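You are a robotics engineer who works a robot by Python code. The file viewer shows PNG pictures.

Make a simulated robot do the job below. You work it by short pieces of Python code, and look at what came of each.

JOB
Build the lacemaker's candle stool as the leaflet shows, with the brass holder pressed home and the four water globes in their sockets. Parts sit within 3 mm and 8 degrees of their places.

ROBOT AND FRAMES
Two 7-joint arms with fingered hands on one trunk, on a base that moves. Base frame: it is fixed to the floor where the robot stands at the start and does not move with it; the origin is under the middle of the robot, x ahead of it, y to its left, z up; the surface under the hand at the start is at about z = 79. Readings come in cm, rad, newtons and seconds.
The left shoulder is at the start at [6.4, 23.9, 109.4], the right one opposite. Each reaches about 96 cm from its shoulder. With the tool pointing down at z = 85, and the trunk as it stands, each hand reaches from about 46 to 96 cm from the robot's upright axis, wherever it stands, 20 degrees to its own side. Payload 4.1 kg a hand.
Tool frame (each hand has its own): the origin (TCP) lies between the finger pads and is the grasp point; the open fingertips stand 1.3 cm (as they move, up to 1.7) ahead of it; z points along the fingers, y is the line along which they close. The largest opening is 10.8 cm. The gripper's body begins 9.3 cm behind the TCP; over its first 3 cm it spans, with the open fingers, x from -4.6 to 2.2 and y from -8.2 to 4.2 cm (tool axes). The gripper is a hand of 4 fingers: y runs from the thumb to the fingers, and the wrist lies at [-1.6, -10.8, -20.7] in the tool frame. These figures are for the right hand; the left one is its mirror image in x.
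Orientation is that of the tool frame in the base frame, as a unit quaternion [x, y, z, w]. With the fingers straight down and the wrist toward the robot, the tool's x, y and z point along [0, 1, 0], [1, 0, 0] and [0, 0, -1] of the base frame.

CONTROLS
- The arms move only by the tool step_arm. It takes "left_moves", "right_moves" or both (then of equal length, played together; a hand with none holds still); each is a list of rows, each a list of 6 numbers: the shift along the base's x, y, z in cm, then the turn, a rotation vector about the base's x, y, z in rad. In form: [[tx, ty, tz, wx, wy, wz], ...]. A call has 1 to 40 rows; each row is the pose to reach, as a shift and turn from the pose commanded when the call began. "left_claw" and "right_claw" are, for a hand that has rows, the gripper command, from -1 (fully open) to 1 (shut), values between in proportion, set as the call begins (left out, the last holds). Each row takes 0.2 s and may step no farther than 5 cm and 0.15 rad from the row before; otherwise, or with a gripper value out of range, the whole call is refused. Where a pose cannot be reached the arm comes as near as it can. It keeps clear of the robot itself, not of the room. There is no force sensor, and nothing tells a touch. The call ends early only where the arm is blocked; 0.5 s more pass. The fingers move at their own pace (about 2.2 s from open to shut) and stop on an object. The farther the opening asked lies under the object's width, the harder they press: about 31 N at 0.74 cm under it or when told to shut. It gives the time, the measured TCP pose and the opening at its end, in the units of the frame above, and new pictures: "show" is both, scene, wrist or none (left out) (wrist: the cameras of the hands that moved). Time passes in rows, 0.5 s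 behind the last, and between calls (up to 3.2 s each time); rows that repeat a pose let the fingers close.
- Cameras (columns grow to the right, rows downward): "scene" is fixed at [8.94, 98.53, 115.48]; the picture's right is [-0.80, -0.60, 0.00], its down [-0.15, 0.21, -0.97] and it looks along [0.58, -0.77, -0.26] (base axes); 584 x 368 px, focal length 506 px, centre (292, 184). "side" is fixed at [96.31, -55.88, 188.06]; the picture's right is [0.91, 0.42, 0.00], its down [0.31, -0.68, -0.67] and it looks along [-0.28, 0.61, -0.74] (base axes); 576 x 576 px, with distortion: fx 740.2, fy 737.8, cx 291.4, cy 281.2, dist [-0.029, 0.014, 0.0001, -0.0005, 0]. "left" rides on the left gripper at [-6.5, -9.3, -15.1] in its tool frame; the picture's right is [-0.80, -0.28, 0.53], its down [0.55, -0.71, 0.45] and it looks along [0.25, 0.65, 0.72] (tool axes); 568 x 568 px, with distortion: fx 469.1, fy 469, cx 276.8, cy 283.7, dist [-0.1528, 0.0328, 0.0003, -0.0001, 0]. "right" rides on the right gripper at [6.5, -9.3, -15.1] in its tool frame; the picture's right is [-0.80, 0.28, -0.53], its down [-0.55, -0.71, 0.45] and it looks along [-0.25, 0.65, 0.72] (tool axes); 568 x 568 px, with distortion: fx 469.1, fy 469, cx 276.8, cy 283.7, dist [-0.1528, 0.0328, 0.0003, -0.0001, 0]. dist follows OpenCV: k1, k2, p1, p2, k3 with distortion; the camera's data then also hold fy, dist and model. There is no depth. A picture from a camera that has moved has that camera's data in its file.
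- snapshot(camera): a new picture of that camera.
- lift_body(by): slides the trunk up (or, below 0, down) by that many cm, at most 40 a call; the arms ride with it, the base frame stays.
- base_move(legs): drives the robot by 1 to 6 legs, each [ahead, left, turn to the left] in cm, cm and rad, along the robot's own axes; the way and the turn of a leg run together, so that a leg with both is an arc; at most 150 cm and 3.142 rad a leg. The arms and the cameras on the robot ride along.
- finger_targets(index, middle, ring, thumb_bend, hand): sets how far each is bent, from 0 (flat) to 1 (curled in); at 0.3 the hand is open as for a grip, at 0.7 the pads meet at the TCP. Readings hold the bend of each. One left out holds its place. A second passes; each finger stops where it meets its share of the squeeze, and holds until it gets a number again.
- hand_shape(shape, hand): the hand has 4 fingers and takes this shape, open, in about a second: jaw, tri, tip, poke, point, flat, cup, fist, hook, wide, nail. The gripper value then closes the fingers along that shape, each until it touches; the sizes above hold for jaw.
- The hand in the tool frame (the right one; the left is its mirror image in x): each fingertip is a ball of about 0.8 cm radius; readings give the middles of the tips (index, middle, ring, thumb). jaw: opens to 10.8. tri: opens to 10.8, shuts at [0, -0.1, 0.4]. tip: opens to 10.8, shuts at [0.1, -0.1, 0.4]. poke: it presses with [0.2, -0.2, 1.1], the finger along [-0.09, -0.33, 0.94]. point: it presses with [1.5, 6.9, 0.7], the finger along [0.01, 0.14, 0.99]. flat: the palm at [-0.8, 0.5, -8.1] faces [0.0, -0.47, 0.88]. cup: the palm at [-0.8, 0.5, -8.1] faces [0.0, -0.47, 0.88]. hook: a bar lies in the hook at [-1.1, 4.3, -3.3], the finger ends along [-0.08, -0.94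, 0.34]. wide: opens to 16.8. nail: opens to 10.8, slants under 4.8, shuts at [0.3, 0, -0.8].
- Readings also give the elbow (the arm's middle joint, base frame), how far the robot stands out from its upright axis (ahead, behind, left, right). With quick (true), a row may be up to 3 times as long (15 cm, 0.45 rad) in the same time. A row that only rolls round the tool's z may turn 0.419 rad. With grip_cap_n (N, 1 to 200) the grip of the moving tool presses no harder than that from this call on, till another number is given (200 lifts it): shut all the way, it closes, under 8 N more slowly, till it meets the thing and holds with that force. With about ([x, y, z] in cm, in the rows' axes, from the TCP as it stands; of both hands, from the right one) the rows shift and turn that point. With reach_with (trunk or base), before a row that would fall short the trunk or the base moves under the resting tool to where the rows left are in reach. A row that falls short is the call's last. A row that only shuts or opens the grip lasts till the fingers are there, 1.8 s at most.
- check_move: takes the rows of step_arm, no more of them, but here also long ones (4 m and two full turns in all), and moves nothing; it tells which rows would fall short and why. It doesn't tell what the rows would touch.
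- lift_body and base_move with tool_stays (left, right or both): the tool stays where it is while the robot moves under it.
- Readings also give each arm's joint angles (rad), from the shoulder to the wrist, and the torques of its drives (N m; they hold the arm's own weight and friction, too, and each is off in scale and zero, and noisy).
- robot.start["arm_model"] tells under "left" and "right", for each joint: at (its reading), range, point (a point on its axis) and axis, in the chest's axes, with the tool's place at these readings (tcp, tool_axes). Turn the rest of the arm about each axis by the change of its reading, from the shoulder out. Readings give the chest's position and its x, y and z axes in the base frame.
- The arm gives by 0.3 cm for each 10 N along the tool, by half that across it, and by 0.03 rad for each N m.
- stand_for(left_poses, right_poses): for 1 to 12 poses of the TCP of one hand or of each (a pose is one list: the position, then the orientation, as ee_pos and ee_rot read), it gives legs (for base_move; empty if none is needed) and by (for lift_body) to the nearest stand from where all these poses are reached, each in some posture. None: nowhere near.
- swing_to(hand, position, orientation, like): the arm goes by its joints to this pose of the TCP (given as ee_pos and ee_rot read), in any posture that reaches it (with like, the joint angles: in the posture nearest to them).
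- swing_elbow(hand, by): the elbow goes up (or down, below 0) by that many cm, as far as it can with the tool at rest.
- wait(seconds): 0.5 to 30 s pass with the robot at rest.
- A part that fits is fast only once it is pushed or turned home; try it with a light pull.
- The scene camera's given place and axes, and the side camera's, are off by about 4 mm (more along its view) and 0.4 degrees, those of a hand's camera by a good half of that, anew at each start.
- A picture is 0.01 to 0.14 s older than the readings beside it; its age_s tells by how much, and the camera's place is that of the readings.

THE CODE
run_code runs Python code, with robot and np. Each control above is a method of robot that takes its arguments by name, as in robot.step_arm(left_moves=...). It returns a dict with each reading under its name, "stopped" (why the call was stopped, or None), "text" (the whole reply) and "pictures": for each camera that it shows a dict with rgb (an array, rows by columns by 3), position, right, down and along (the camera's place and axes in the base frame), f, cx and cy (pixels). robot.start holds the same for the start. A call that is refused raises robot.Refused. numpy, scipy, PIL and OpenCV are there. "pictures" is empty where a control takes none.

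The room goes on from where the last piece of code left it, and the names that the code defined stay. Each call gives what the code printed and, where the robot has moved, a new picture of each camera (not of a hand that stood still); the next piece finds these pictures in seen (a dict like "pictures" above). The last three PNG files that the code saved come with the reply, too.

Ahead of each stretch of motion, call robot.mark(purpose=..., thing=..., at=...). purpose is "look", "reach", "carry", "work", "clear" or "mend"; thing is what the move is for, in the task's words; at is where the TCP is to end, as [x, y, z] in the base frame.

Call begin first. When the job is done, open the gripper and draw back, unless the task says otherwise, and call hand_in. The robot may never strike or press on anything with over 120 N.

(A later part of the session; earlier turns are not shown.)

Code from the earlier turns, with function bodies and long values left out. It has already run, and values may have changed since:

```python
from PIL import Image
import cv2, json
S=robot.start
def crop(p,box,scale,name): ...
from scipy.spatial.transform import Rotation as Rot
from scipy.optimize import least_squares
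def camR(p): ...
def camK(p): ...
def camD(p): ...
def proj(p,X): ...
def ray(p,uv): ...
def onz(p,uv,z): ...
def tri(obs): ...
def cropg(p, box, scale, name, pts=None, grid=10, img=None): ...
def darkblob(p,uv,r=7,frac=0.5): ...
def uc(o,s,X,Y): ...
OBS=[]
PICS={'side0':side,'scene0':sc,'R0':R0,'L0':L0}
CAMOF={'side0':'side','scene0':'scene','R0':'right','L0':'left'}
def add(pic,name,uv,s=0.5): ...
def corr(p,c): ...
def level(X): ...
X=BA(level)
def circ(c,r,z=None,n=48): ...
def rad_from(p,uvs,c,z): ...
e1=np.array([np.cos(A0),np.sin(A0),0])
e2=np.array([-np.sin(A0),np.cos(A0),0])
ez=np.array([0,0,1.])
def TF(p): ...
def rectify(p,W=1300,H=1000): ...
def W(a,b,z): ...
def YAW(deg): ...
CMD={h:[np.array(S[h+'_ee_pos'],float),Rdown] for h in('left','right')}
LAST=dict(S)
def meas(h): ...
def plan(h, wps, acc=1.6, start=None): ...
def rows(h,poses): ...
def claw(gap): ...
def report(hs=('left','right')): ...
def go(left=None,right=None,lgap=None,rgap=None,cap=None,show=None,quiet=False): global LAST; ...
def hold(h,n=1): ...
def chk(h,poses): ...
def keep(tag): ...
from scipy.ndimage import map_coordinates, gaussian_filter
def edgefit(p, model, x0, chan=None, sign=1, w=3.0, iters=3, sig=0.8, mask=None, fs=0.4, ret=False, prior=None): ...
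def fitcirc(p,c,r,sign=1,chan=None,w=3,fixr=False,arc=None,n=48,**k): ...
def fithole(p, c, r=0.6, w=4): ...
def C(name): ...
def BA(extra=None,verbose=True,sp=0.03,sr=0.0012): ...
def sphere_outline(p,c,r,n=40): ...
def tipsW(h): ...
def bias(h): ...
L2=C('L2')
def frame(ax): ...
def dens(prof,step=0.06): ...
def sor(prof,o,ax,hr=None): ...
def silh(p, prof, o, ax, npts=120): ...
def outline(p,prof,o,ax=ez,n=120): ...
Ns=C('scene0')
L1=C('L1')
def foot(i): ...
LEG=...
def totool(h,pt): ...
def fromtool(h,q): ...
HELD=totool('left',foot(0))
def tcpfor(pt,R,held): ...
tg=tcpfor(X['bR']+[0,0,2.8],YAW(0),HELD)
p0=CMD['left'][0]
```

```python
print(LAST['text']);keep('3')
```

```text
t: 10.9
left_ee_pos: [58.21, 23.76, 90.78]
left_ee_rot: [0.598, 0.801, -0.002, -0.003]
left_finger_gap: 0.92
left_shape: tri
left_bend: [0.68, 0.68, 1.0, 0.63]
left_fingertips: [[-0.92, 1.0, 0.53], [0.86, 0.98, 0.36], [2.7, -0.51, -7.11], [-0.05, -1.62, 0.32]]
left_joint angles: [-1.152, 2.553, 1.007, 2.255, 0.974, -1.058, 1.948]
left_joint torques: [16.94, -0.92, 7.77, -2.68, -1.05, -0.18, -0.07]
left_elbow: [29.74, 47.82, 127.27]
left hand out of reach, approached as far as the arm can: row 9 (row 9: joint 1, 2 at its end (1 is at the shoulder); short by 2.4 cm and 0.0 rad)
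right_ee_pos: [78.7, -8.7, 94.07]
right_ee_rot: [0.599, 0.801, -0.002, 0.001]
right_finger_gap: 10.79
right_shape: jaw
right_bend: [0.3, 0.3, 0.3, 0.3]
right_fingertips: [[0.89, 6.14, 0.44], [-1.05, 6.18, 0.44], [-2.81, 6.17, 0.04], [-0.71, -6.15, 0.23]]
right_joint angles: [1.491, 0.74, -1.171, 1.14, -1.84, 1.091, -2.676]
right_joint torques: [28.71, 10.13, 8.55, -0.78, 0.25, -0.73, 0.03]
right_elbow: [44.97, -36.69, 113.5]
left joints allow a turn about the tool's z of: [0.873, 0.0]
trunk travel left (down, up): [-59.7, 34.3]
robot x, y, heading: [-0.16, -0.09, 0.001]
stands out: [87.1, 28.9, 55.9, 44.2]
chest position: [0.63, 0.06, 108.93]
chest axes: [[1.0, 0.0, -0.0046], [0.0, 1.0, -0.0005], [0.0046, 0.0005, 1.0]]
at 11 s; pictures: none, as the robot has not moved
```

```python
AM=S['arm_model']
def chest(): return np.array(LAST['chest position'],float),np.array(LAST['chest axes'],float).T
def fk(h,q,ch=None,full=False):
    m=AM[h];R=np.eye(3);t=np.zeros(3);pts=[];axs=[]
    for i in range(7):
        a=np.array(m['axis'][i]);a=a/np.linalg.norm(a);p=np.array(m['point'][i])
        pts.append(R@p+t);axs.append(R@a)
        Ri=Rot.from_rotvec(a*(q[i]-m['at'][i])).as_matrix()
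        t=t+R@(p-Ri@p);R=R@Ri
    cp,cR=chest() if ch is None else ch
    pos=cp+cR@(R@np.array(m['tcp'])+t);Rt=cR@R@np.array(m['tool_axes']).T
    if full: return pos,Rt,cp+np.array(pts)@cR.T,np.array(axs)@cR.T
    return pos,Rt
for h in('left','right'):
    p,R_,pts,_=fk(h,LAST[h+'_joint angles'],full=True);print(p,meas(h)[0],(Rot.from_matrix(R_)*meas(h)[1].inv()).magnitude(),pts[3],LAST[h+'_elbow'])
def ik(h,pos,R,q0,ch=None,fix=None,it=60,lim=True):
    q=np.array(q0,float);rg=np.array(AM[h]['range'])
    for k in range(it):
        p,Rt,pts,axs=fk(h,q,ch,True)
        e=np.r_[pos-p,30*(R*Rot.from_matrix(Rt).inv()).as_rotvec()]
        if np.linalg.norm(e)<0.01: break
        J=np.r_[np.cross(axs,p-pts).T,30*axs.T]
        if fix is not None: J[:,fix]=0
        dq=J.T@np.linalg.solve(J@J.T+1.0*np.eye(6),e);dq*=min(1,0.4/np.abs(dq).max())
        q=q+dq
        if lim: q=np.clip(q,rg[:,0],rg[:,1])
    return q,np.linalg.norm(e),pts[3]
def margin(h,q): rg=np.array(AM[h]['range']);return np.minimum(q-rg[:,0],rg[:,1]-q).min()
rng=np.random.default_rng(0)
def sols(h,pos,R,n=60,ch=None):
    rg=np.array(AM[h]['range']);out=[]
    for k in range(n):
        q,e,el=ik(h,pos,R,rng.uniform(rg[:,0],rg[:,1]),ch)
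        if e<0.05: out.append((margin(h,q),q,el))
    return sorted(out,key=lambda a:-a[0])
for nm,pos in [('leg1',W(63.9,23.5,87.7)),('bR',W(64.9,-0.6,87.5)),('toprim',W(73.3,-6,83.3)),('cup0',W(56.2,30,85))]:
    print(nm)
    for m_,q,el in sols('left',pos,YAW(0))[:7]: print('  ',round(m_,2),q,el)
chk('left',[])if 0 else None
```

```text
[58.   23.64 91.19] [58.21 23.76 90.78] 0.007320884116045591 [ 29.97  47.45 127.22] [29.74, 47.82, 127.27]
[78.56 -8.84 94.41] [78.7  -8.7  94.07] 0.004748389165938838 [ 45.33 -37.05 113.23] [44.97, -36.69, 113.5]
leg1
   0.49 [ 0.47  1.45 -0.31  2.02 -2.1   1.33 -2.2 ] [ 18.47  60.64 106.55]
   0.49 [ 0.38  1.31 -0.12  2.02 -2.17  1.46 -2.3 ] [ 18.68  59.82 101.33]
   0.48 [ 1.37  1.68 -1.47  2.04 -2.02  0.98 -1.97] [ 19.78  59.08 119.85]
   0.28 [ 0.33  1.    0.16  2.04 -2.34  1.72 -2.53] [20.25 55.53 91.37]
   0.23 [ 0.33  0.93  0.21  2.05 -2.39  1.77 -2.59] [20.78 54.16 89.44]
   0.17 [ 1.78  1.68 -2.21  2.35  0.69 -0.91  1.68] [ 19.42  58.33 122.74]
   0.15 [ 0.87  1.67 -1.12  2.36  0.8  -1.11  1.49] [ 17.92  60.5  115.14]
bR
   0.65 [ 1.87  0.99 -1.91  1.86 -1.97  1.07 -1.44] [ 39.66  41.62 126.13]
   0.63 [ 1.54  1.05 -1.46  1.88 -2.09  1.34 -1.59] [ 39.69  45.94 117.52]
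   0.63 [ 1.48  1.04 -1.37  1.88 -2.12  1.38 -1.62] [ 39.65  46.42 115.82]
   0.48 [ 1.29  1.01 -1.11  1.89 -2.2   1.52 -1.72] [ 39.42  47.24 110.29]
   0.46 [ 1.26  1.   -1.06  1.89 -2.22  1.55 -1.74] [ 39.37  47.28 109.26]
   0.32 [ 1.11  0.96 -1.13  2.19  0.76 -1.67  1.67] [ 38.45  47.62 104.13]
   0.32 [ 1.16  0.99 -1.19  2.2   0.78 -1.64  1.7 ] [ 38.56  47.84 105.68]
toprim
   0.75 [ 1.49  0.84 -1.46  1.49 -2.12  1.21 -1.75] [ 43.78  40.23 113.53]
   0.72 [ 1.73  0.81 -1.84  1.47 -1.94  0.99 -1.62] [ 44.13  36.85 120.4 ]
   0.68 [ 1.61  0.86 -1.84  1.84  0.91 -1.12  1.88] [ 43.53  39.87 116.96]
   0.65 [ 1.77  0.79 -1.91  1.47 -1.91  0.95 -1.61] [ 44.14  36.02 121.51]
   0.51 [ 1.2   0.78 -0.99  1.52 -2.35  1.46 -1.94] [ 42.71  41.3  104.1 ]
   0.5 [ 1.15  0.78 -1.18  1.8   0.7  -1.51  1.54] [ 41.98  41.7  101.8 ]
   0.46 [ 1.1   0.75 -1.11  1.79  0.66 -1.55  1.49] [41.69 41.28 99.98]
cup0
   0.32 [ 0.23  1.91 -0.46  2.19 -2.06  0.83 -1.95] [ 10.49  60.08 121.24]
   0.31 [-0.06  1.06  0.41  2.2  -2.23  1.59 -2.56] [ 8.33 57.86 91.33]
   0.31 [-0.03  0.98  0.45  2.21 -2.27  1.67 -2.63] [ 9.08 56.34 88.7 ]
   0.3 [ 1.9   1.92 -2.19  2.22 -2.15  0.82 -1.95] [ 10.7   59.99 121.7 ]
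   0.29 [ 0.92  1.92 -1.18  2.22 -2.09  0.83 -1.95] [ 10.64  60.08 121.49]
   0.29 [ 1.98  0.21  2.27  2.21 -0.98 -1.22 -1.91] [ 45.25  17.78 124.37]
   0.29 [ 1.    1.92 -1.26  2.22 -2.1   0.83 -1.95] [ 10.65  60.08 121.5 ]
at 11 s; pictures: none, as the robot has not moved
```

```python
def selfmotion(h,pos,R,q0,n=60,step=0.12,sgn=1):
    q,e,el=ik(h,pos,R,q0,lim=False);prev=None;out=[]
    for k in range(n):
        p,Rt,pts,axs=fk(h,q,None,True);J=np.r_[np.cross(axs,p-pts).T,30*axs.T]
        nv=np.linalg.svd(J)[2][-1]
        if prev is None: nv*=sgn*np.sign(nv[0])
        elif nv@prev<0: nv=-nv
        prev=nv;out.append((q.copy(),pts[3]));q,e,el=ik(h,pos,R,q+step*nv,lim=False)
    return out
q=np.array(LAST['left_joint angles'])
for nm,pos in [('leg1 hover',W(63.9,23.5,93.5)),('over bN',W(58.3,6,93))]:
    q1,e,el=ik('left',pos,YAW(0),q);print(nm,e)
    for qq,el in selfmotion('left',pos,YAW(0),q1,60)[::4]: print('  ',qq,el,round(margin('left',qq),2))
CMD['left']=[meas('left')[0],YAW(0)]
chk('left',[(W(58.3,6,90.2),YAW(0)),(W(58.3,6,87.4),YAW(0))])
chk('left',[(W(64.85,12.5,90.2),YAW(0)),(W(64.85,12.5,87.4),YAW(0))])
```

```text
leg1 hover 0.002190570375222816
   [-1.08  2.11  0.89  2.26  1.   -0.94  1.51] [ 16.54  57.27 124.44] 0.07
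   [-0.78  2.17  0.55  2.28  1.   -0.85  1.58] [ 16.84  55.84 127.27] 0.24
   [-0.55  2.31  0.22  2.29  0.96 -0.68  1.7 ] [ 17.62  52.7  131.71] 0.23
   [-0.46  2.5  -0.02  2.27  0.81 -0.47  1.94] [ 19.13  47.68 136.35] 0.06
   [-0.45  2.65 -0.15  2.24  0.55 -0.3   2.24] [ 20.63  43.49 138.87] -0.08
   [-0.46  2.73 -0.23  2.18  0.25 -0.2   2.57] [ 21.7   40.93 139.91] -0.16
   [-0.47  2.78 -0.26  2.12 -0.07 -0.12  2.91] [ 22.44  39.42 140.34] -0.21
   [-0.48  2.8  -0.26  2.05 -0.39 -0.06  3.26] [ 22.94  38.57 140.49] -0.25
   [-0.48  2.81 -0.23  1.99 -0.71 -0.    3.6 ] [ 23.2   38.28 140.48] -0.6
   [-0.49  2.79 -0.16  1.95 -1.04  0.08  3.93] [ 23.11  38.85 140.26] -0.93
   [-0.48  2.69 -0.04  1.92 -1.36  0.23  4.2 ] [ 22.08  41.87 139.16] -1.2
   [-0.52  2.47  0.19  1.91 -1.57  0.49  4.28] [ 19.95  48.26 135.41] -1.28
   [-0.68  2.28  0.5   1.91 -1.69  0.72  4.26] [ 18.5   53.29 130.37] -1.25
   [-0.94  2.18  0.85  1.9  -1.76  0.86  4.22] [ 17.89  55.79 126.61] -1.22
   [-1.24  2.13  1.21  1.89 -1.81  0.95  4.19] [ 17.62  57.04 124.04] -1.19
over bN 0.0016352036931234367
   [-1.09  2.52  1.03  2.38  1.01 -1.13  2.  ] [ 28.57  48.02 128.34] 0.05
   [-0.83  2.62  0.72  2.39  1.   -0.94  2.11] [ 27.77  43.91 133.63] -0.06
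   [-0.63  2.79  0.44  2.39  0.93 -0.71  2.28] [ 26.83  37.85 138.38] -0.22
   [-0.52  2.97  0.23  2.38  0.77 -0.48  2.51] [ 26.05  31.16 141.31] -0.41
   [-0.47  3.11  0.09  2.34  0.51 -0.32  2.81] [ 25.65  26.1  142.32] -0.55
   [-0.45  3.2   0.    2.29  0.2  -0.22  3.14] [ 25.54  22.93 142.47] -0.63
   [-0.45  3.26 -0.04  2.22 -0.12 -0.15  3.48] [ 25.57  20.95 142.35] -0.69
   [-0.45  3.29 -0.04  2.16 -0.43 -0.09  3.83] [ 25.66  19.67 142.16] -0.83
   [-0.45  3.31 -0.02  2.1  -0.75 -0.03  4.18] [ 25.77  18.93 142.  ] -1.17
   [-0.45  3.3   0.04  2.06 -1.07  0.03  4.52] [ 25.88  18.93 141.93] -1.52
   [-0.47  3.23  0.15  2.03 -1.39  0.16  4.82] [ 26.12  21.45 142.05] -1.82
   [-0.54  3.01  0.37  2.03 -1.58  0.43  4.9 ] [ 26.86  29.44 141.15] -1.89
   [-0.68  2.79  0.63  2.02 -1.7   0.71  4.86] [ 27.86  37.6  137.73] -1.85
   [-0.89  2.63  0.93  2.01 -1.79  0.95  4.79] [ 28.8   43.59 132.91] -1.79
   [-1.15  2.54  1.26  2.01 -1.87  1.14  4.73] [ 29.54  47.45 127.82] -1.73
left hand would fall short: row 2 (row 2: joint 1, 2 at its end (1 is at the shoulder); short by 1.6 cm and 0.0 rad; another posture of the arm reaches the last pose; with reach_with the robot looks for a place from which the rows are in reach)
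left fingertips at the last pose, as now bent (base frame): [[55.2, 21.6, 87.4], [54.7, 23.4, 87.5], [52.8, 24.7, 95.0], [52.5, 21.8, 87.6]]
every row is in reach
left fingertips at the last pose, as now bent (base frame): [[59.7, 29.7, 87.4], [59.2, 31.4, 87.5], [57.2, 32.8, 95.0], [56.9, 29.8, 87.6]]
at 11 s; pictures: scene, side
```

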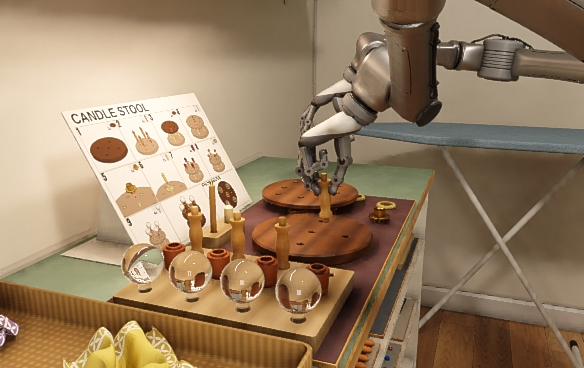

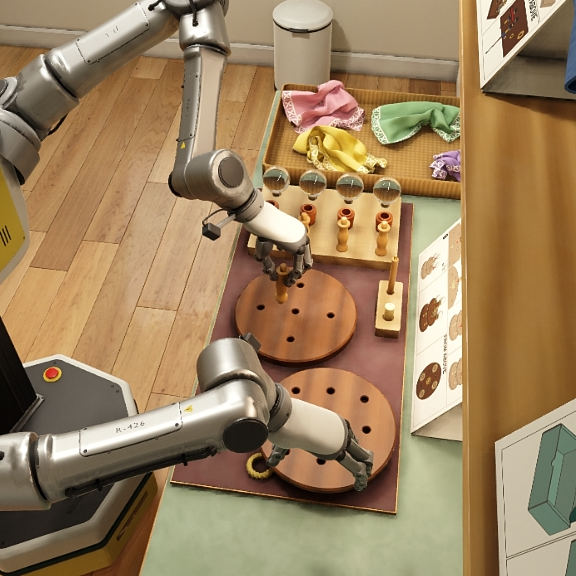

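```python
def addholes(pic,names,w=4):
    p=C(pic)
    for n in names:
        c,r_,rms=fithole(p,X[n],w=w);print(pic,n,TF(c-X[n]),round(r_,3),round(rms,2));add(pic,n,proj(p,c)[0],0.3)
addholes('L2',['bF','bL','bC']);addholes('L3',['bF','bR','bN','t0','t1','t4'])
def notfinger(p):
    img=cv2.GaussianBlur(p['rgb'],(0,0),1.0).astype(float)
    sat=(img[...,0]-img[...,2])/(img[...,0]+8)
    return sat
def fitsor(views,prof,o,ax,hsel=None,w=3,iters=3,zsig=0.05,tsig=0.05,xysig=1.0,extra=None,dbg=None):
    # views: list of (picture, mask function or None, weight); returns origin, axis
    o0=np.array(o,float);ax0=np.array(ax,float)/np.linalg.norm(ax);x=np.zeros(5)
    def pose(x): a=ax0+x[3]*e1+x[4]*e2;return o0+x[:3],a/np.linalg.norm(a)
    Gs=[[gaussian_filter(p['rgb'][...,k].astype(float),0.7) for k in range(3)] for p,_,_ in views]
    for it in range(iters):
        D=[]
        for (p,mask,wv),G in zip(views,Gs):
            oo,aa=pose(x);hr,nr=silh(p,prof,oo,aa,140)
            if extra is not None:
                h2,n2=extra(p,oo,aa);hr=np.r_[hr,h2];nr=np.r_[nr,n2]
            ua=proj(p,sor(prof,oo,aa,hr))
            ppc=p['f']/np.linalg.norm(oo-p['position'])
            ww=max(1.5,(w if it==0 else 2.0)*min(1,ppc/15))
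            s=np.arange(-ww,ww+.01,0.1);q=ua[:,None]+nr[:,None]*s[None,:,None]
            pr=np.stack([map_coordinates(g,[q[...,1],q[...,0]],order=3,mode='nearest') for g in G],-1)
            e=np.linalg.norm(np.gradient(pr,axis=1)*10,axis=-1);k=e.argmax(1);st=e.max(1)
            ok=(k>0)&(k<len(s)-1)&(ua>2).all(1)&(ua[:,0]<G[0].shape[1]-3)&(ua[:,1]<G[0].shape[0]-3)
            if hsel is not None: ok&=hsel(hr[:,0])
            if mask is not None: ok&=mask(p,ua,nr,hr)
            D.append((p,hr[ok],nr[ok],(ua+nr*s[k][:,None])[ok],wv*np.sqrt(np.clip(st[ok]/12,0,1))))
        def f(x):
            oo,aa=pose(x)
            return np.concatenate([((proj(p,sor(prof,oo,aa,hr))-t)*nr).sum(1)*wt for p,hr,nr,t,wt in D if len(hr)]+[x/np.array([xysig,xysig,zsig,tsig,tsig])*1.0])
        r=least_squares(f,x,loss='cauchy',f_scale=0.6);x=r.x
    oo,aa=pose(x)
    print('fit: origin',TF(oo),'shift',TF(x[:3]),'tilt deg',np.degrees(TF(aa)[:2]),'med res',np.median(np.abs(r.fun)).round(2),'n',[len(d[1]) for d in D])
    if dbg:
        ims=[]
        for (p,hr,nr,t,wt) in D:
            u=outline(p,prof,oo,aa,100);c=(u.min(0)+u.max(0))/2;hw=int((u.max(0)-u.min(0)).max()*0.5*1.35)+6
            box=(int(c[0])-hw,int(c[1])-hw,int(c[0])+hw,int(c[1])+hw);sc_=600/(2*hw)
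            im=cropg(p,box,sc_,None,u,grid=0)
            for q in t: cv2.circle(im,(int((q[0]-box[0]+.5)*sc_),int((q[1]-box[1]+.5)*sc_)),1,(0,120,255),-1)
            ims.append(cv2.resize(im,(600,600)))
        Image.fromarray(np.hstack(ims)).save(dbg)
    return oo,aa
def woodmask(th=0.45,d=3):
    def m(p,ua,nr,hr):
        sat=notfinger(p);dd=d*min(1,p['f']/np.linalg.norm(X['bC']-p['position'])/12)+0.5
        q=ua-nr*dd
        return map_coordinates(sat,[q[:,1],q[:,0]],order=1,mode='nearest')>th
    return m
L3=C('L3');o_=fromtool('left',HELD)
o_,a_=fitsor([(L3,woodmask(),1),(C('scene3'),woodmask(),0.5),(C('side3'),woodmask(),0.5)],LEG,o_,-meas('left')[1].apply([0,0,1]),w=6,dbg='a.png')
print(totool('left',o_))
o_,a_=fitsor([(L3,woodmask(),1)],LEG,fromtool('left',HELD),-meas('left')[1].apply([0,0,1]),w=6,zsig=0.01)
```

```text
L2 bF [-0.02  0.01  0.  ] 0.581 0.11
L2 bL [-0.01  0.    0.  ] 0.6 0.08
L2 bC [0. 0. 0.] 0.597 0.08
L3 bF [0.15 0.03 0.  ] 0.602 0.09
L3 bR [0.17 0.04 0.  ] 0.733 0.17
L3 bN [0.04 0.06 0.  ] 0.611 0.09
Traceback (most recent call last):
  File "code20", line 5, in addholes
    c,r_,rms=fithole(p,X[n],w=w);print(pic,n,TF(c-X[n]),round(r_,3),round(rms,2));add(pic,n,proj(p,c)[0],0.3)
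             ~~~~~~~^^^^^^^^^^^^
  File "code12", line 48, in fithole
    return fitcirc(p,c2,r,w=min(w,rad/3))
  File "code12", line 38, in fitcirc
    out=edgefit(p,model2,[c[0],c[1]]+([] if fixr else [r]),chan,sign,w,**k)
  File "code12", line 19, in edgefit
    tgt=ua+nrm*s[k][:,None];wt=np.sqrt(np.clip(st/np.percentile(st[ok],75),0,1))*ok
                                                  ~~~~~~~~~~~~~^^^^^^^^^^^
IndexError: index -1 is out of bounds for axis 0 with size 0
at 11 s; pictures: none, as the robot has not moved
```

```python
def fithole(p,c,r=0.6,w=4):
    c2=np.array(c,float)
    uv=proj(p,c2)[0];rad=int(np.ceil(p['f']*1.1/np.linalg.norm(c2-p['position'])))+2
    try:
        uv=darkblob(p,uv,rad);uv=darkblob(p,uv,rad);c2=onz(p,uv,c2[2])[0]
    except Exception as e: pass
    q=dict(p);q['rgb']=np.minimum(p['rgb'],95) if CAMisHand(p) else p['rgb']
    return fitcirc(q,c2,r,w=min(w,rad/3))
def CAMisHand(p): return abs(p['f']-469.1)<1
def addholes(pic,names,w=4):
    p=C(pic)
    for n in names:
        OBS[:]=[o for o in OBS if not(o[0]==pic and o[1]==n)]
        try:
            c,r_,rms=fithole(p,X[n],w=w);print(pic,n,TF(c-X[n]),round(r_,3),round(rms,2));add(pic,n,proj(p,c)[0],0.3)
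        except Exception as e: print(pic,n,'failed')
addholes('L0',['bF','bL']);addholes('L1',['bF','bL','bC']);addholes('L2',['bF','bL','bC']);addholes('L3',['bF','bR','bN','t2','t1','t5']);addholes('R1',['t5','t7','t8']);addholes('R0',[f't{i}' for i in range(9)])
X.update(BA(level))
for n in ['bC','bF','bL','bR','bN','t4','leg1','leg2','leg3']: print(n,TF(X[n]))
def notfinger(p):
    img=cv2.GaussianBlur(p['rgb'],(0,0),1.0).astype(float)
    sat=(img[...,0]-img[...,2])/(img[...,0]+8)
    return sat
def fitsor(views,prof,o,ax,hsel=None,w=3,iters=3,zsig=0.05,tsig=0.05,xysig=1.0,extra=None,dbg=None):
    o0=np.array(o,float);ax0=np.array(ax,float)/np.linalg.norm(ax);x=np.zeros(5)
    def pose(x): a=ax0+x[3]*e1+x[4]*e2;return o0+x[:3],a/np.linalg.norm(a)
    Gs=[[gaussian_filter(p['rgb'][...,k].astype(float),0.7) for k in range(3)] for p,_,_ in views]
    for it in range(iters):
        D=[]
        for (p,mask,wv),G in zip(views,Gs):
            oo,aa=pose(x);hr,nr=silh(p,prof,oo,aa,140)
            if extra is not None:
                h2,n2=extra(p,oo,aa);hr=np.r_[hr,h2];nr=np.r_[nr,n2]
            ua=proj(p,sor(prof,oo,aa,hr))
            ppc=p['f']/np.linalg.norm(oo-p['position'])
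            ww=max(1.5,(w if it==0 else 2.0)*min(1,ppc/15))
            s=np.arange(-ww,ww+.01,0.1);q=ua[:,None]+nr[:,None]*s[None,:,None]
            pr=np.stack([map_coordinates(g,[q[...,1],q[...,0]],order=3,mode='nearest') for g in G],-1)
            e=np.linalg.norm(np.gradient(pr,axis=1)*10,axis=-1);k=e.argmax(1);st=e.max(1)
            ok=(k>0)&(k<len(s)-1)&(ua>2).all(1)&(ua[:,0]<G[0].shape[1]-3)&(ua[:,1]<G[0].shape[0]-3)
            if hsel is not None: ok&=hsel(hr[:,0])
            if mask is not None: ok&=mask(p,ua,nr,hr)
            D.append((p,hr[ok],nr[ok],(ua+nr*s[k][:,None])[ok],wv*np.sqrt(np.clip(st[ok]/12,0,1))))
        def f(x):
            oo,aa=pose(x)
            return np.concatenate([((proj(p,sor(prof,oo,aa,hr))-t)*nr).sum(1)*wt for p,hr,nr,t,wt in D if len(hr)]+[x/np.array([xysig,xysig,zsig,tsig,tsig])*1.0])
        r=least_squares(f,x,loss='cauchy',f_scale=0.6);x=r.x
    oo,aa=pose(x)
    print('fit: origin',TF(oo),'shift',TF(x[:3]),'tilt deg',np.degrees(TF(aa)[:2]),'med res',np.median(np.abs(r.fun)).round(2),'n',[len(d[1]) for d in D])
    if dbg:
        ims=[]
        for (p,hr,nr,t,wt) in D:
            u=outline(p,prof,oo,aa,100);c=(u.min(0)+u.max(0))/2;hw=int((u.max(0)-u.min(0)).max()*0.5*1.35)+6
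            box=(int(c[0])-hw,int(c[1])-hw,int(c[0])+hw,int(c[1])+hw);sc_=600/(2*hw)
            im=cropg(p,box,sc_,None,u,grid=0)
            for q in t: cv2.circle(im,(int((q[0]-box[0]+.5)*sc_),int((q[1]-box[1]+.5)*sc_)),1,(0,120,255),-1)
            ims.append(cv2.resize(im,(600,600)))
        Image.fromarray(np.hstack(ims)).save(dbg)
    return oo,aa
def woodmask(th=0.45,d=3):
    def m(p,ua,nr,hr):
        sat=notfinger(p);dd=d*min(1,p['f']/np.linalg.norm(X['bC']-p['position'])/12)+0.5
        q=ua-nr*dd
        return map_coordinates(sat,[q[:,1],q[:,0]],order=1,mode='nearest')>th
    return m
L3=C('L3');o_=fromtool('left',HELD)
o_,a_=fitsor([(L3,woodmask(),1),(C('scene3'),woodmask(),0.5),(C('side3'),woodmask(),0.5)],LEG,o_,-meas('left')[1].apply([0,0,1]),w=6,dbg='a.png')
print(totool('left',o_))
o_,a_=fitsor([(L3,woodmask(),1)],LEG,fromtool('left',HELD),-meas('left')[1].apply([0,0,1]),w=6,zsig=0.01)
```

```text
L0 bF [ 0.02 -0.02  0.  ] 0.492 0.2
L0 bL [ 0.01 -0.01  0.  ] 0.525 0.19
L1 bF [ 0.02 -0.    0.  ] 0.534 0.19
L1 bL [ 0.01 -0.    0.  ] 0.563 0.11
L1 bC [ 0.02 -0.01  0.  ] 0.564 0.19
L2 bF [0.   0.02 0.  ] 0.522 0.3
L2 bL [0.01 0.   0.  ] 0.559 0.17
L2 bC [ 0.02 -0.    0.  ] 0.558 0.19
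L3 bF [0.17 0.04 0.  ] 0.566 0.09
L3 bR [0.06 0.02 0.  ] 0.601 0.08
L3 bN [0.04 0.06 0.  ] 0.61 0.09
L3 t2 [ 0.18 -0.16  0.  ] 0.561 0.28
L3 t1 [ 0.14 -0.14  0.  ] 0.58 0.31
L3 t5 [ 0.15 -0.18  0.  ] 0.538 0.41
R1 t5 [0.   0.01 0.  ] 0.579 0.17
R1 t7 [-0.01 -0.03  0.  ] 0.621 0.2
R1 t8 [0.01 0.01 0.  ] 0.598 0.18
R0 t0 [0.01 0.   0.  ] 0.527 0.08
R0 t1 [ 0. -0.  0.] 0.538 0.1
R0 t2 [-0.01  0.    0.  ] 0.506 0.2
R0 t3 [-0.01  0.01  0.  ] 0.544 0.11
R0 t4 [0.01 0.   0.  ] 0.537 0.19
R0 t5 [-0.02  0.03  0.  ] 0.484 0.19
R0 t6 [ 0.01 -0.    0.  ] 0.541 0.18
R0 t7 [-0.   -0.03  0.  ] 0.546 0.21
R0 t8 [-0.01  0.01  0.  ] 0.516 0.2
rms 0.3468531618459105
side [ 0.06 -0.04 -0.46] [ 0.   -0.15  0.1 ]
scene [-0.35  0.04 -0.35] [ 0.04  0.16 -0.01]
left [ 0.06 -0.1   0.06] [-0.01 -0.03  0.24]
right [0.05 0.07 0.1 ] [ 0.1  -0.09 -0.11]
L0 [ 0.01  0.01 -0.  ] [ 0.02 -0.06 -0.04]
R0 [0.01 0.01 0.  ] [ 0.03 -0.04 -0.02]
L1 [-0.02 -0.02  0.  ] [-0.05  0.07  0.06]
L2 [-0.   -0.01 -0.01] [-0.04  0.    0.01]
L3 [0.01 0.02 0.01] [ 0.07 -0.02  0.01]
R1 [-0.01 -0.   -0.  ] [-0.01  0.02 -0.  ]
bC [64.87  6.02 81.97]
bF [71.47  6.01 81.97]
bL [64.86 12.6  81.97]
bR [64.87 -0.57 81.96]
bN [58.27  6.04 81.98]
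t4 [ 73.33 -17.97  83.21]
leg1 [63.96 23.48 90.5 ]
leg2 [71.73 23.48 90.49]
leg3 [79.54 23.45 90.48]
fit: origin [62.19  5.98 85.55] shift [-0.3  -0.44  0.31] tilt deg [2.87 3.81] med res 0.21 n [105, 120, 130]
[-0.34 -0.33  5.24]
fit: origin [62.28  6.1  85.24] shift [-0.21 -0.33 -0.  ] tilt deg [2.88 2.44] med res 0.46 n [93]
at 11 s; pictures: a.png
```

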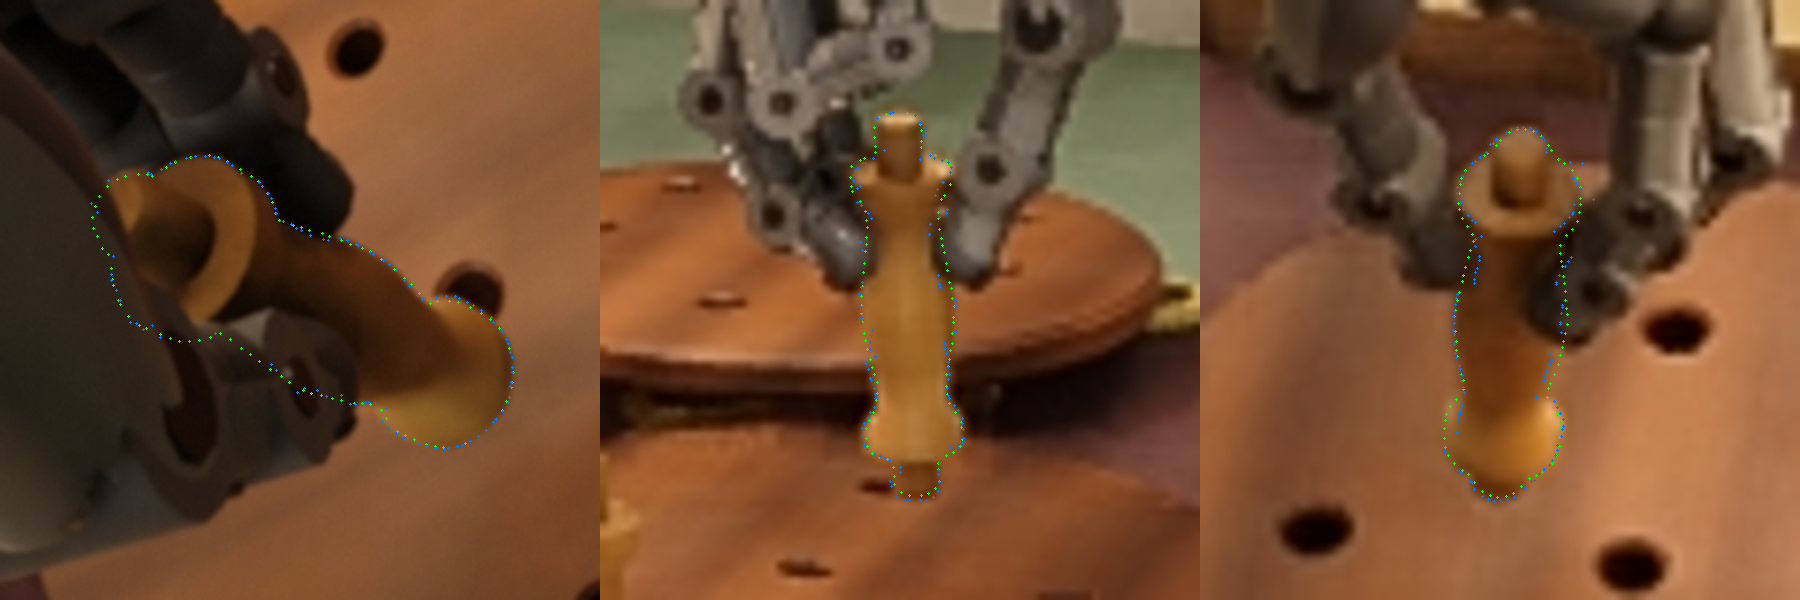

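```python
o_,a_=fitsor([(L3,woodmask(),1),(C('scene3'),woodmask(),0.5),(C('side3'),woodmask(),0.5)],LEG,o_,a_,w=6,zsig=0.3)
def align(a,b):
    v=np.cross(a,b);s=np.linalg.norm(v)
    return Rot.from_rotvec(v/s*np.arctan2(s,a@b)) if s>1e-9 else Rot.identity()
def aim(h,o,a,target,upright=True,frac=1.0):
    # commanded pose which brings the held part's origin o (axis a) to target, from measured offsets
    p,r=meas(h);dR=align(a,ez) if upright else Rot.identity()
    dR=Rot.from_rotvec(dR.as_rotvec()*frac)
    newp=np.array(target)+dR.apply(p-o)
    return CMD[h][0]+(newp-p),dR*CMD[h][1]
tp,tr_=aim('left',o_,a_,X['bL']+[0,0,2.0])
print(TF(tp));chk('left',[(tp,tr_),(tp-[0,0,2],tr_)])
```

```text
fit: origin [62.19  5.98 85.53] shift [-0.09 -0.12  0.29] tilt deg [2.93 3.83] med res 0.23 n [105, 120, 131]
[64.95 12.57 89.24]
every row is in reach
left fingertips at the last pose, as now bent (base frame): [[59.8, 29.9, 87.2], [59.3, 31.6, 87.4], [57.1, 32.3, 94.9], [57.0, 30.0, 87.3]]
at 11 s; pictures: scene, side
```

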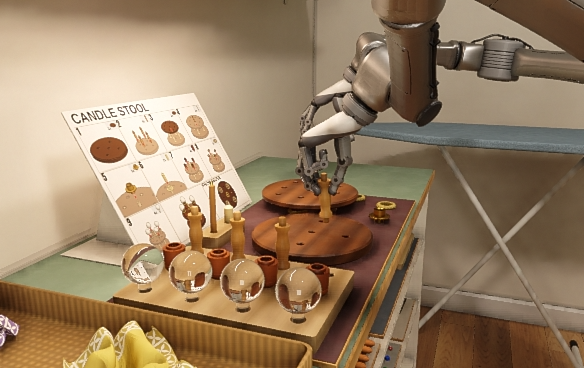

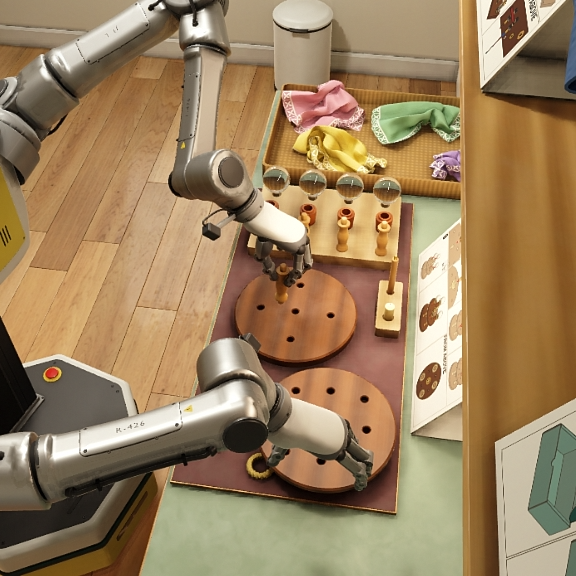

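```python
HELD=totool('left',o_);HAX=meas('left')[1].inv().apply(a_)
robot.mark(purpose='carry',thing='first leg',at=list(tp-[0,0,2]))
_go=go
def go(*a,**k):
    r=_go(*a,**k)
    if 'out of reach' in r['text'] or 'short by' in r['text'] or 'blocked' in r['text']:
        print([l for l in r['text'].split('\n') if 'reach' in l or 'short' in l or 'blocked' in l]);raise RuntimeError('short')
    return r
NT=[10]
def snap(cams=('left','scene','side')):
    NT[0]+=1;tag=str(NT[0]);out={}
    for cam in cams:
        r=robot.snapshot(camera=cam);k={'left':'L','right':'R'}.get(cam,cam)+tag
        PICS[k]=r['pictures'][cam];CAMOF[k]=cam;out[cam]=C(k)
    out['tag']=tag
    return out
go(left=plan('left',[(tp+[0,0,0.5],tr_,2.5,0.5),(tp,None,1.0)]))
V=snap()
def measheld(h,prof,V,mask=None,dbg='a.png',ws=(1,0.5,0.5),**k):
    global HELD,HAX
    mask=mask or woodmask()
    views=[(V[c],mask,w_) for c,w_ in zip((h,'scene','side'),ws) if w_>0]
    k.setdefault('w',6);k.setdefault('zsig',0.3)
    o,a=fitsor(views,prof,fromtool(h,HELD),meas(h)[1].apply(HAX),dbg=dbg,**k)
    HELD=totool(h,o);HAX=meas(h)[1].inv().apply(a);print('in tool',HELD,HAX)
    return o,a
o_,a_=measheld('left',LEG,V)
addholes('L'+V['tag'],['bF','bC','bN','bR'])
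print('pin tip off hole',TF(o_-1.2*a_-X['bL']))
```

```text
t 13.2 rows 5
left table [64.74 12.48 89.64] err [-0.21 -0.09  0.4 ] rot err deg [0.04 0.25 0.  ] gap 0.79
   tips [[-1.15, 0.95, 0.52], [0.9, 1.09, 0.5], [2.7, -0.51, -7.11], [-0.05, -1.62, 0.32]] torq [17.05, 1.12, 7.42, -2.84, -0.83, -0.37, -0.12]
fit: origin [64.52 12.57 84.03] shift [-0.14  0.07 -0.34] tilt deg [ 2.58 -0.06] med res 0.29 n [100, 96, 114]
in tool [-0.29 -0.48  5.59] [ 0.07  0.09 -0.99]
L11 bF [-0.19 -0.07  0.  ] 0.566 0.09
L11 bC [-0.17 -0.07  0.  ] 0.592 0.09
L11 bN [0.04 0.03 0.  ] 0.578 0.56
L11 bR failed
pin tip off hole [-0.39 -0.04  0.86]
at 13 s; pictures: scene, left, side, a.png
```

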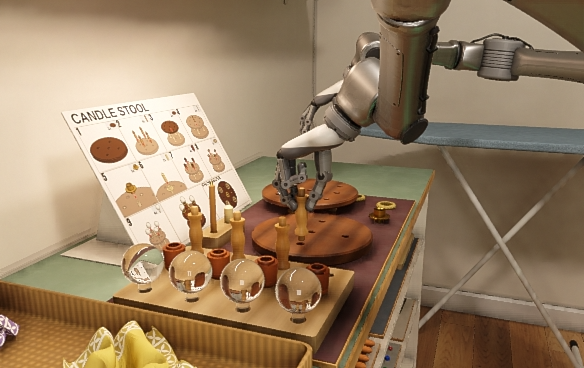

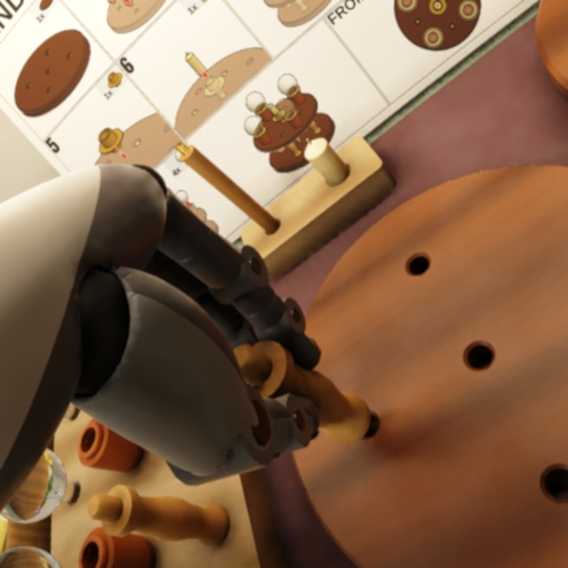

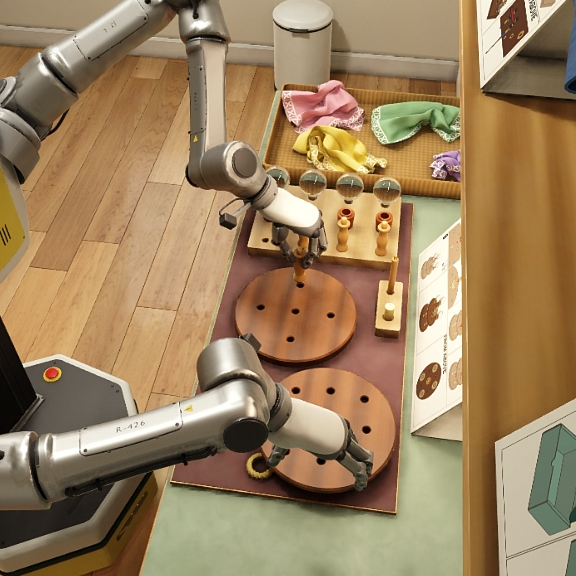

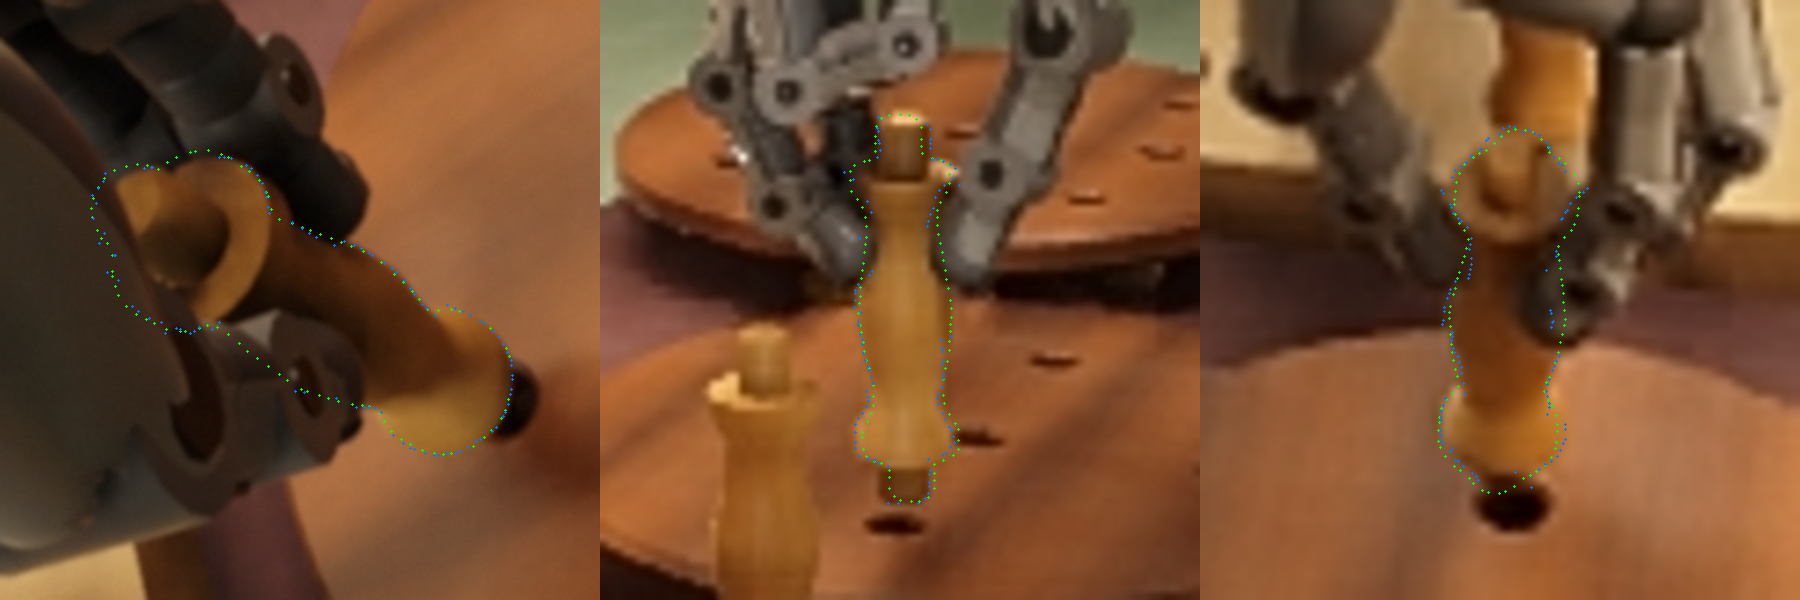

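```python
r=robot.snapshot(camera='left');print(r.keys());print(r['text']);print(LAST['left_ee_pos'],LAST['left_ee_rot'])
MOUNT={}
for h,k in(('left','L0'),('right','R0')):
    p=PICS[k];Rt=Rot.from_quat(S[h+'_ee_rot']);print(Rt.inv().apply(p['position']-S[h+'_ee_pos']),Rt.inv().apply(camR(p)))
    MOUNT[h]=(Rt.inv().apply(p['position']-S[h+'_ee_pos']),Rt.inv().apply(camR(p)))
def tcp_from_cam(h,p):
    mp,mR=MOUNT[h];Rt=camR(p).T@mR
    return p['position']-Rt@mp,Rot.from_matrix(Rt)
for k in['L1','L2','L3','L11']: print(k,TF(tcp_from_cam('left',PICS[k])[0]),PICS[k]['age_s'])
print(TF(tcp_from_cam('left',seen['left'])[0]),TF(tcp_from_cam('left',r['pictures']['left'])[0]))
cropg(C('L11'),(220,300,420,480),5,'a.png',img=PICS['L11']['rgb']);cropg(C('L3'),(220,300,420,480),5,'b.png');
```

```text
dict_keys(['stopped', 'text', 'taken', 'pictures'])
taken
[58.56, 30.3, 89.64] [0.598, 0.8, 0.039, -0.013]
[ -6.48  -9.39 -15.02] [[-0.8  -0.28  0.53]
 [ 0.55 -0.7   0.45]
 [ 0.25  0.65  0.72]]
[  6.66  -9.38 -15.08] [[-0.8   0.28 -0.53]
 [-0.55 -0.71  0.45]
 [-0.25  0.65  0.72]]
L1 [55.87 23.59 93.51] 0.018
L2 [56.25 23.5  87.76] 0.033
L3 [62.63  6.36 91.15] 0.03
L11 [64.7  12.47 89.64] 0.023
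[64.7  12.47 89.64] [64.7  12.47 89.64]
at 13 s; pictures: a.png, b.png
```

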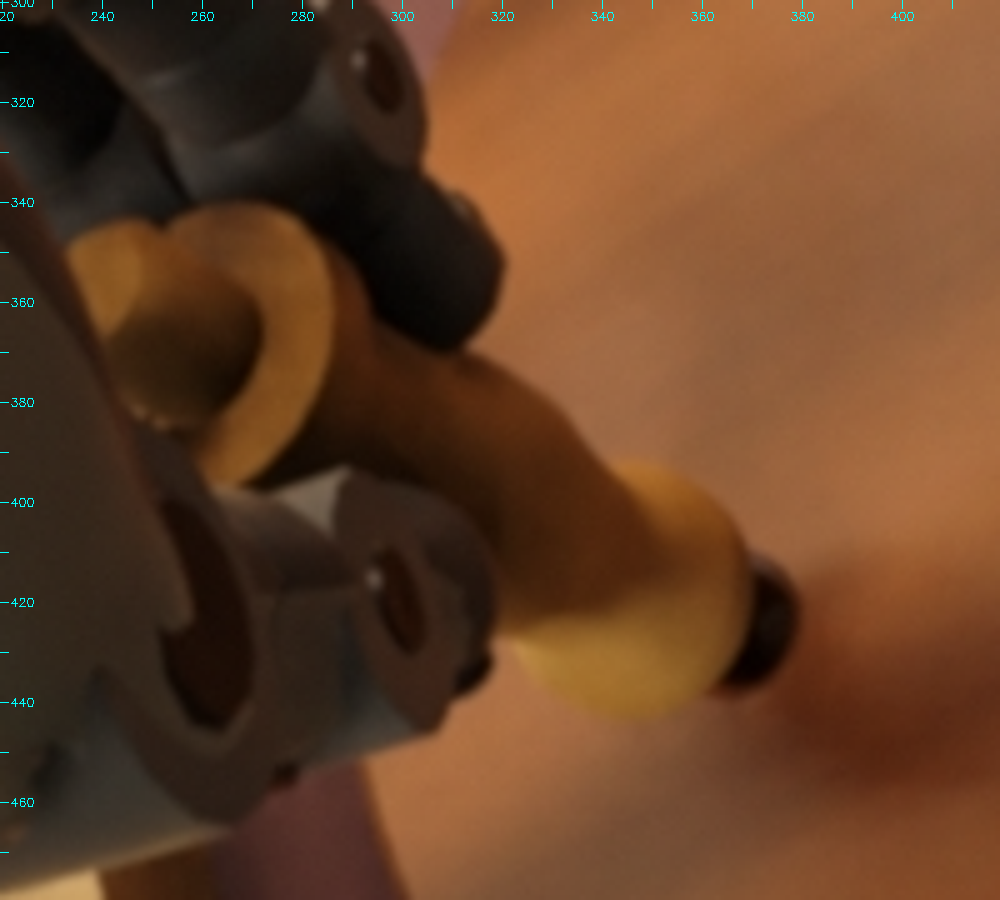

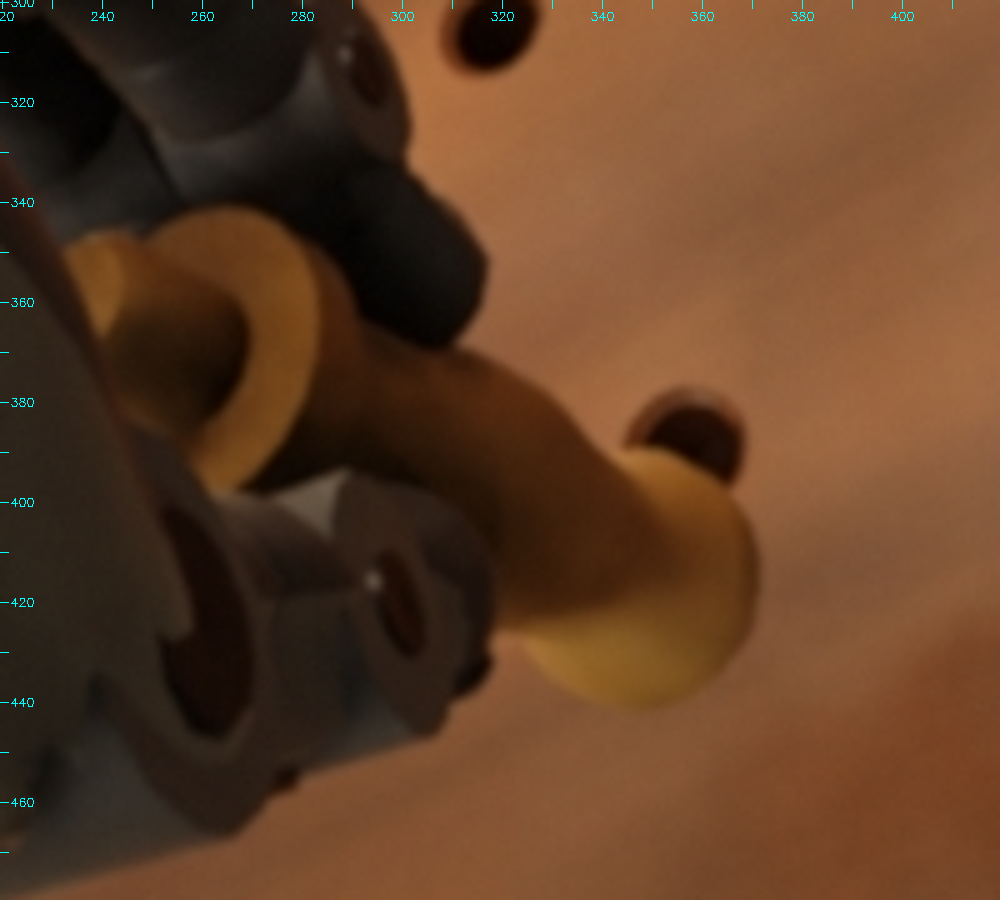

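```python
for h in('left','right'):
    mp,mR=MOUNT[h];sg=-1 if h=='left' else 1
    MOUNT[h]=(np.array([6.5*sg,-9.34,-15.07]),mR)
NOW={}
def meas(h):
    if h in NOW: return NOW[h]
    return np.array(LAST[h+'_ee_pos'],float),Rot.from_quat(LAST[h+'_ee_rot'])
_go1=go
def go(*a,**k):
    NOW.clear();return _go1(*a,**k)
def snap(cams=('left','scene','side')):
    NT[0]+=1;tag=str(NT[0]);out={}
    for cam in cams:
        r=robot.snapshot(camera=cam);k={'left':'L','right':'R'}.get(cam,cam)+tag
        PICS[k]=r['pictures'][cam];CAMOF[k]=cam;out[cam]=C(k)
        if cam in MOUNT: NOW[cam]=tcp_from_cam(cam,PICS[k])
    out['tag']=tag
    return out
NOW['left']=tcp_from_cam('left',PICS['L11'])
OBS[:]=[o for o in OBS if not(o[0]=='L11' and o[1] in('bN','bR'))]
cropg(C('L11'),(160,120,400,260),5,'b.png',proj(C('L11'),[X['rodsh'],X['rodhole'],X['cantop'],X['canhole']]));
X.update(BA(level))
def rimextra(lst):
    # visible inner edges: list of (h,r,side) ; side 'near' = half that faces the camera
    def ex(p,o,a):
        if not CAMisHand(p): return np.zeros((0,3)),np.zeros((0,2))
        A,B,_=frame(a);v=p['position']-o;ph0=np.arctan2(v@B,v@A);H=[];N=[]
        for h_,r_,a0,a1 in lst:
            ph=ph0+np.radians(np.linspace(a0,a1,max(4,int(abs(a1-a0)/6))))
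            hr=np.c_[np.full(len(ph),h_),np.full(len(ph),r_),ph]
            u=proj(p,sor(None,o,a,hr));t=proj(p,sor(None,o,a,hr+[0,0,0.01]))-u
            n=np.c_[t[:,1],-t[:,0]];n/=np.linalg.norm(n,axis=1,keepdims=True)
            n*=np.sign((n*(proj(p,sor(None,o,a,hr+[0,0.01,0]))-u)).sum(1))[:,None]
            H.append(hr);N.append(n)
        return np.vstack(H),np.vstack(N)
    return ex
def legmask(p,ua,nr,hr):
    if CAMisHand(p):
        vis=(ua[:,0]>322)|((ua[:,1]<385)&(ua[:,0]>312))
        return ((hr[:,0]<4.2)&vis)|((np.abs(hr[:,0]-7.05)<1e-6)&(np.abs(hr[:,1]-1.181)<1e-6)&(ua[:,1]<392))
    return (hr[:,0]<4.0)|((hr[:,0]>7.2)&(p['f']<600))
V={'left':C('L11'),'scene':C('scene11'),'side':C('side11')}
legex=rimextra([(7.05,1.181,-10,170)])
o_,a_=measheld('left',LEG,V,mask=legmask,extra=legex,w=4)
print('pin tip off hole',TF(o_-1.2*a_-X['bL']))
```

```text
rms 0.3822373965882788
side [ 0.05 -0.01 -0.4 ] [ 0.01 -0.16  0.05]
scene [-0.44  0.07 -0.29] [ 0.07  0.11 -0.02]
left [ 0.05 -0.1   0.16] [-0.03 -0.07  0.18]
right [0.   0.1  0.16] [ 0.12 -0.08 -0.13]
L0 [ 0.02  0.01 -0.  ] [ 0.03 -0.07 -0.05]
R0 [0.01 0.01 0.01] [ 0.03 -0.04 -0.02]
L1 [-0.01 -0.01 -0.01] [-0.04  0.04  0.05]
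L2 [ 0.01 -0.   -0.01] [-0.03 -0.03 -0.  ]
L3 [0.02 0.03 0.01] [ 0.11 -0.05  0.02]
R1 [-0.01 -0.   -0.  ] [-0.01  0.03  0.  ]
L11 [-0.04 -0.03  0.02] [-0.06  0.1   0.01]
fit: origin [64.69 12.66 83.99] shift [0.28 0.07 0.01] tilt deg [ 0.4  -1.83] med res 0.19 n [79, 77, 61]
in tool [-0.22 -0.21  5.6 ] [ 0.04  0.05 -1.  ]
pin tip off hole [-0.2   0.09  0.9 ]
at 13 s; pictures: b.png, a.png
```

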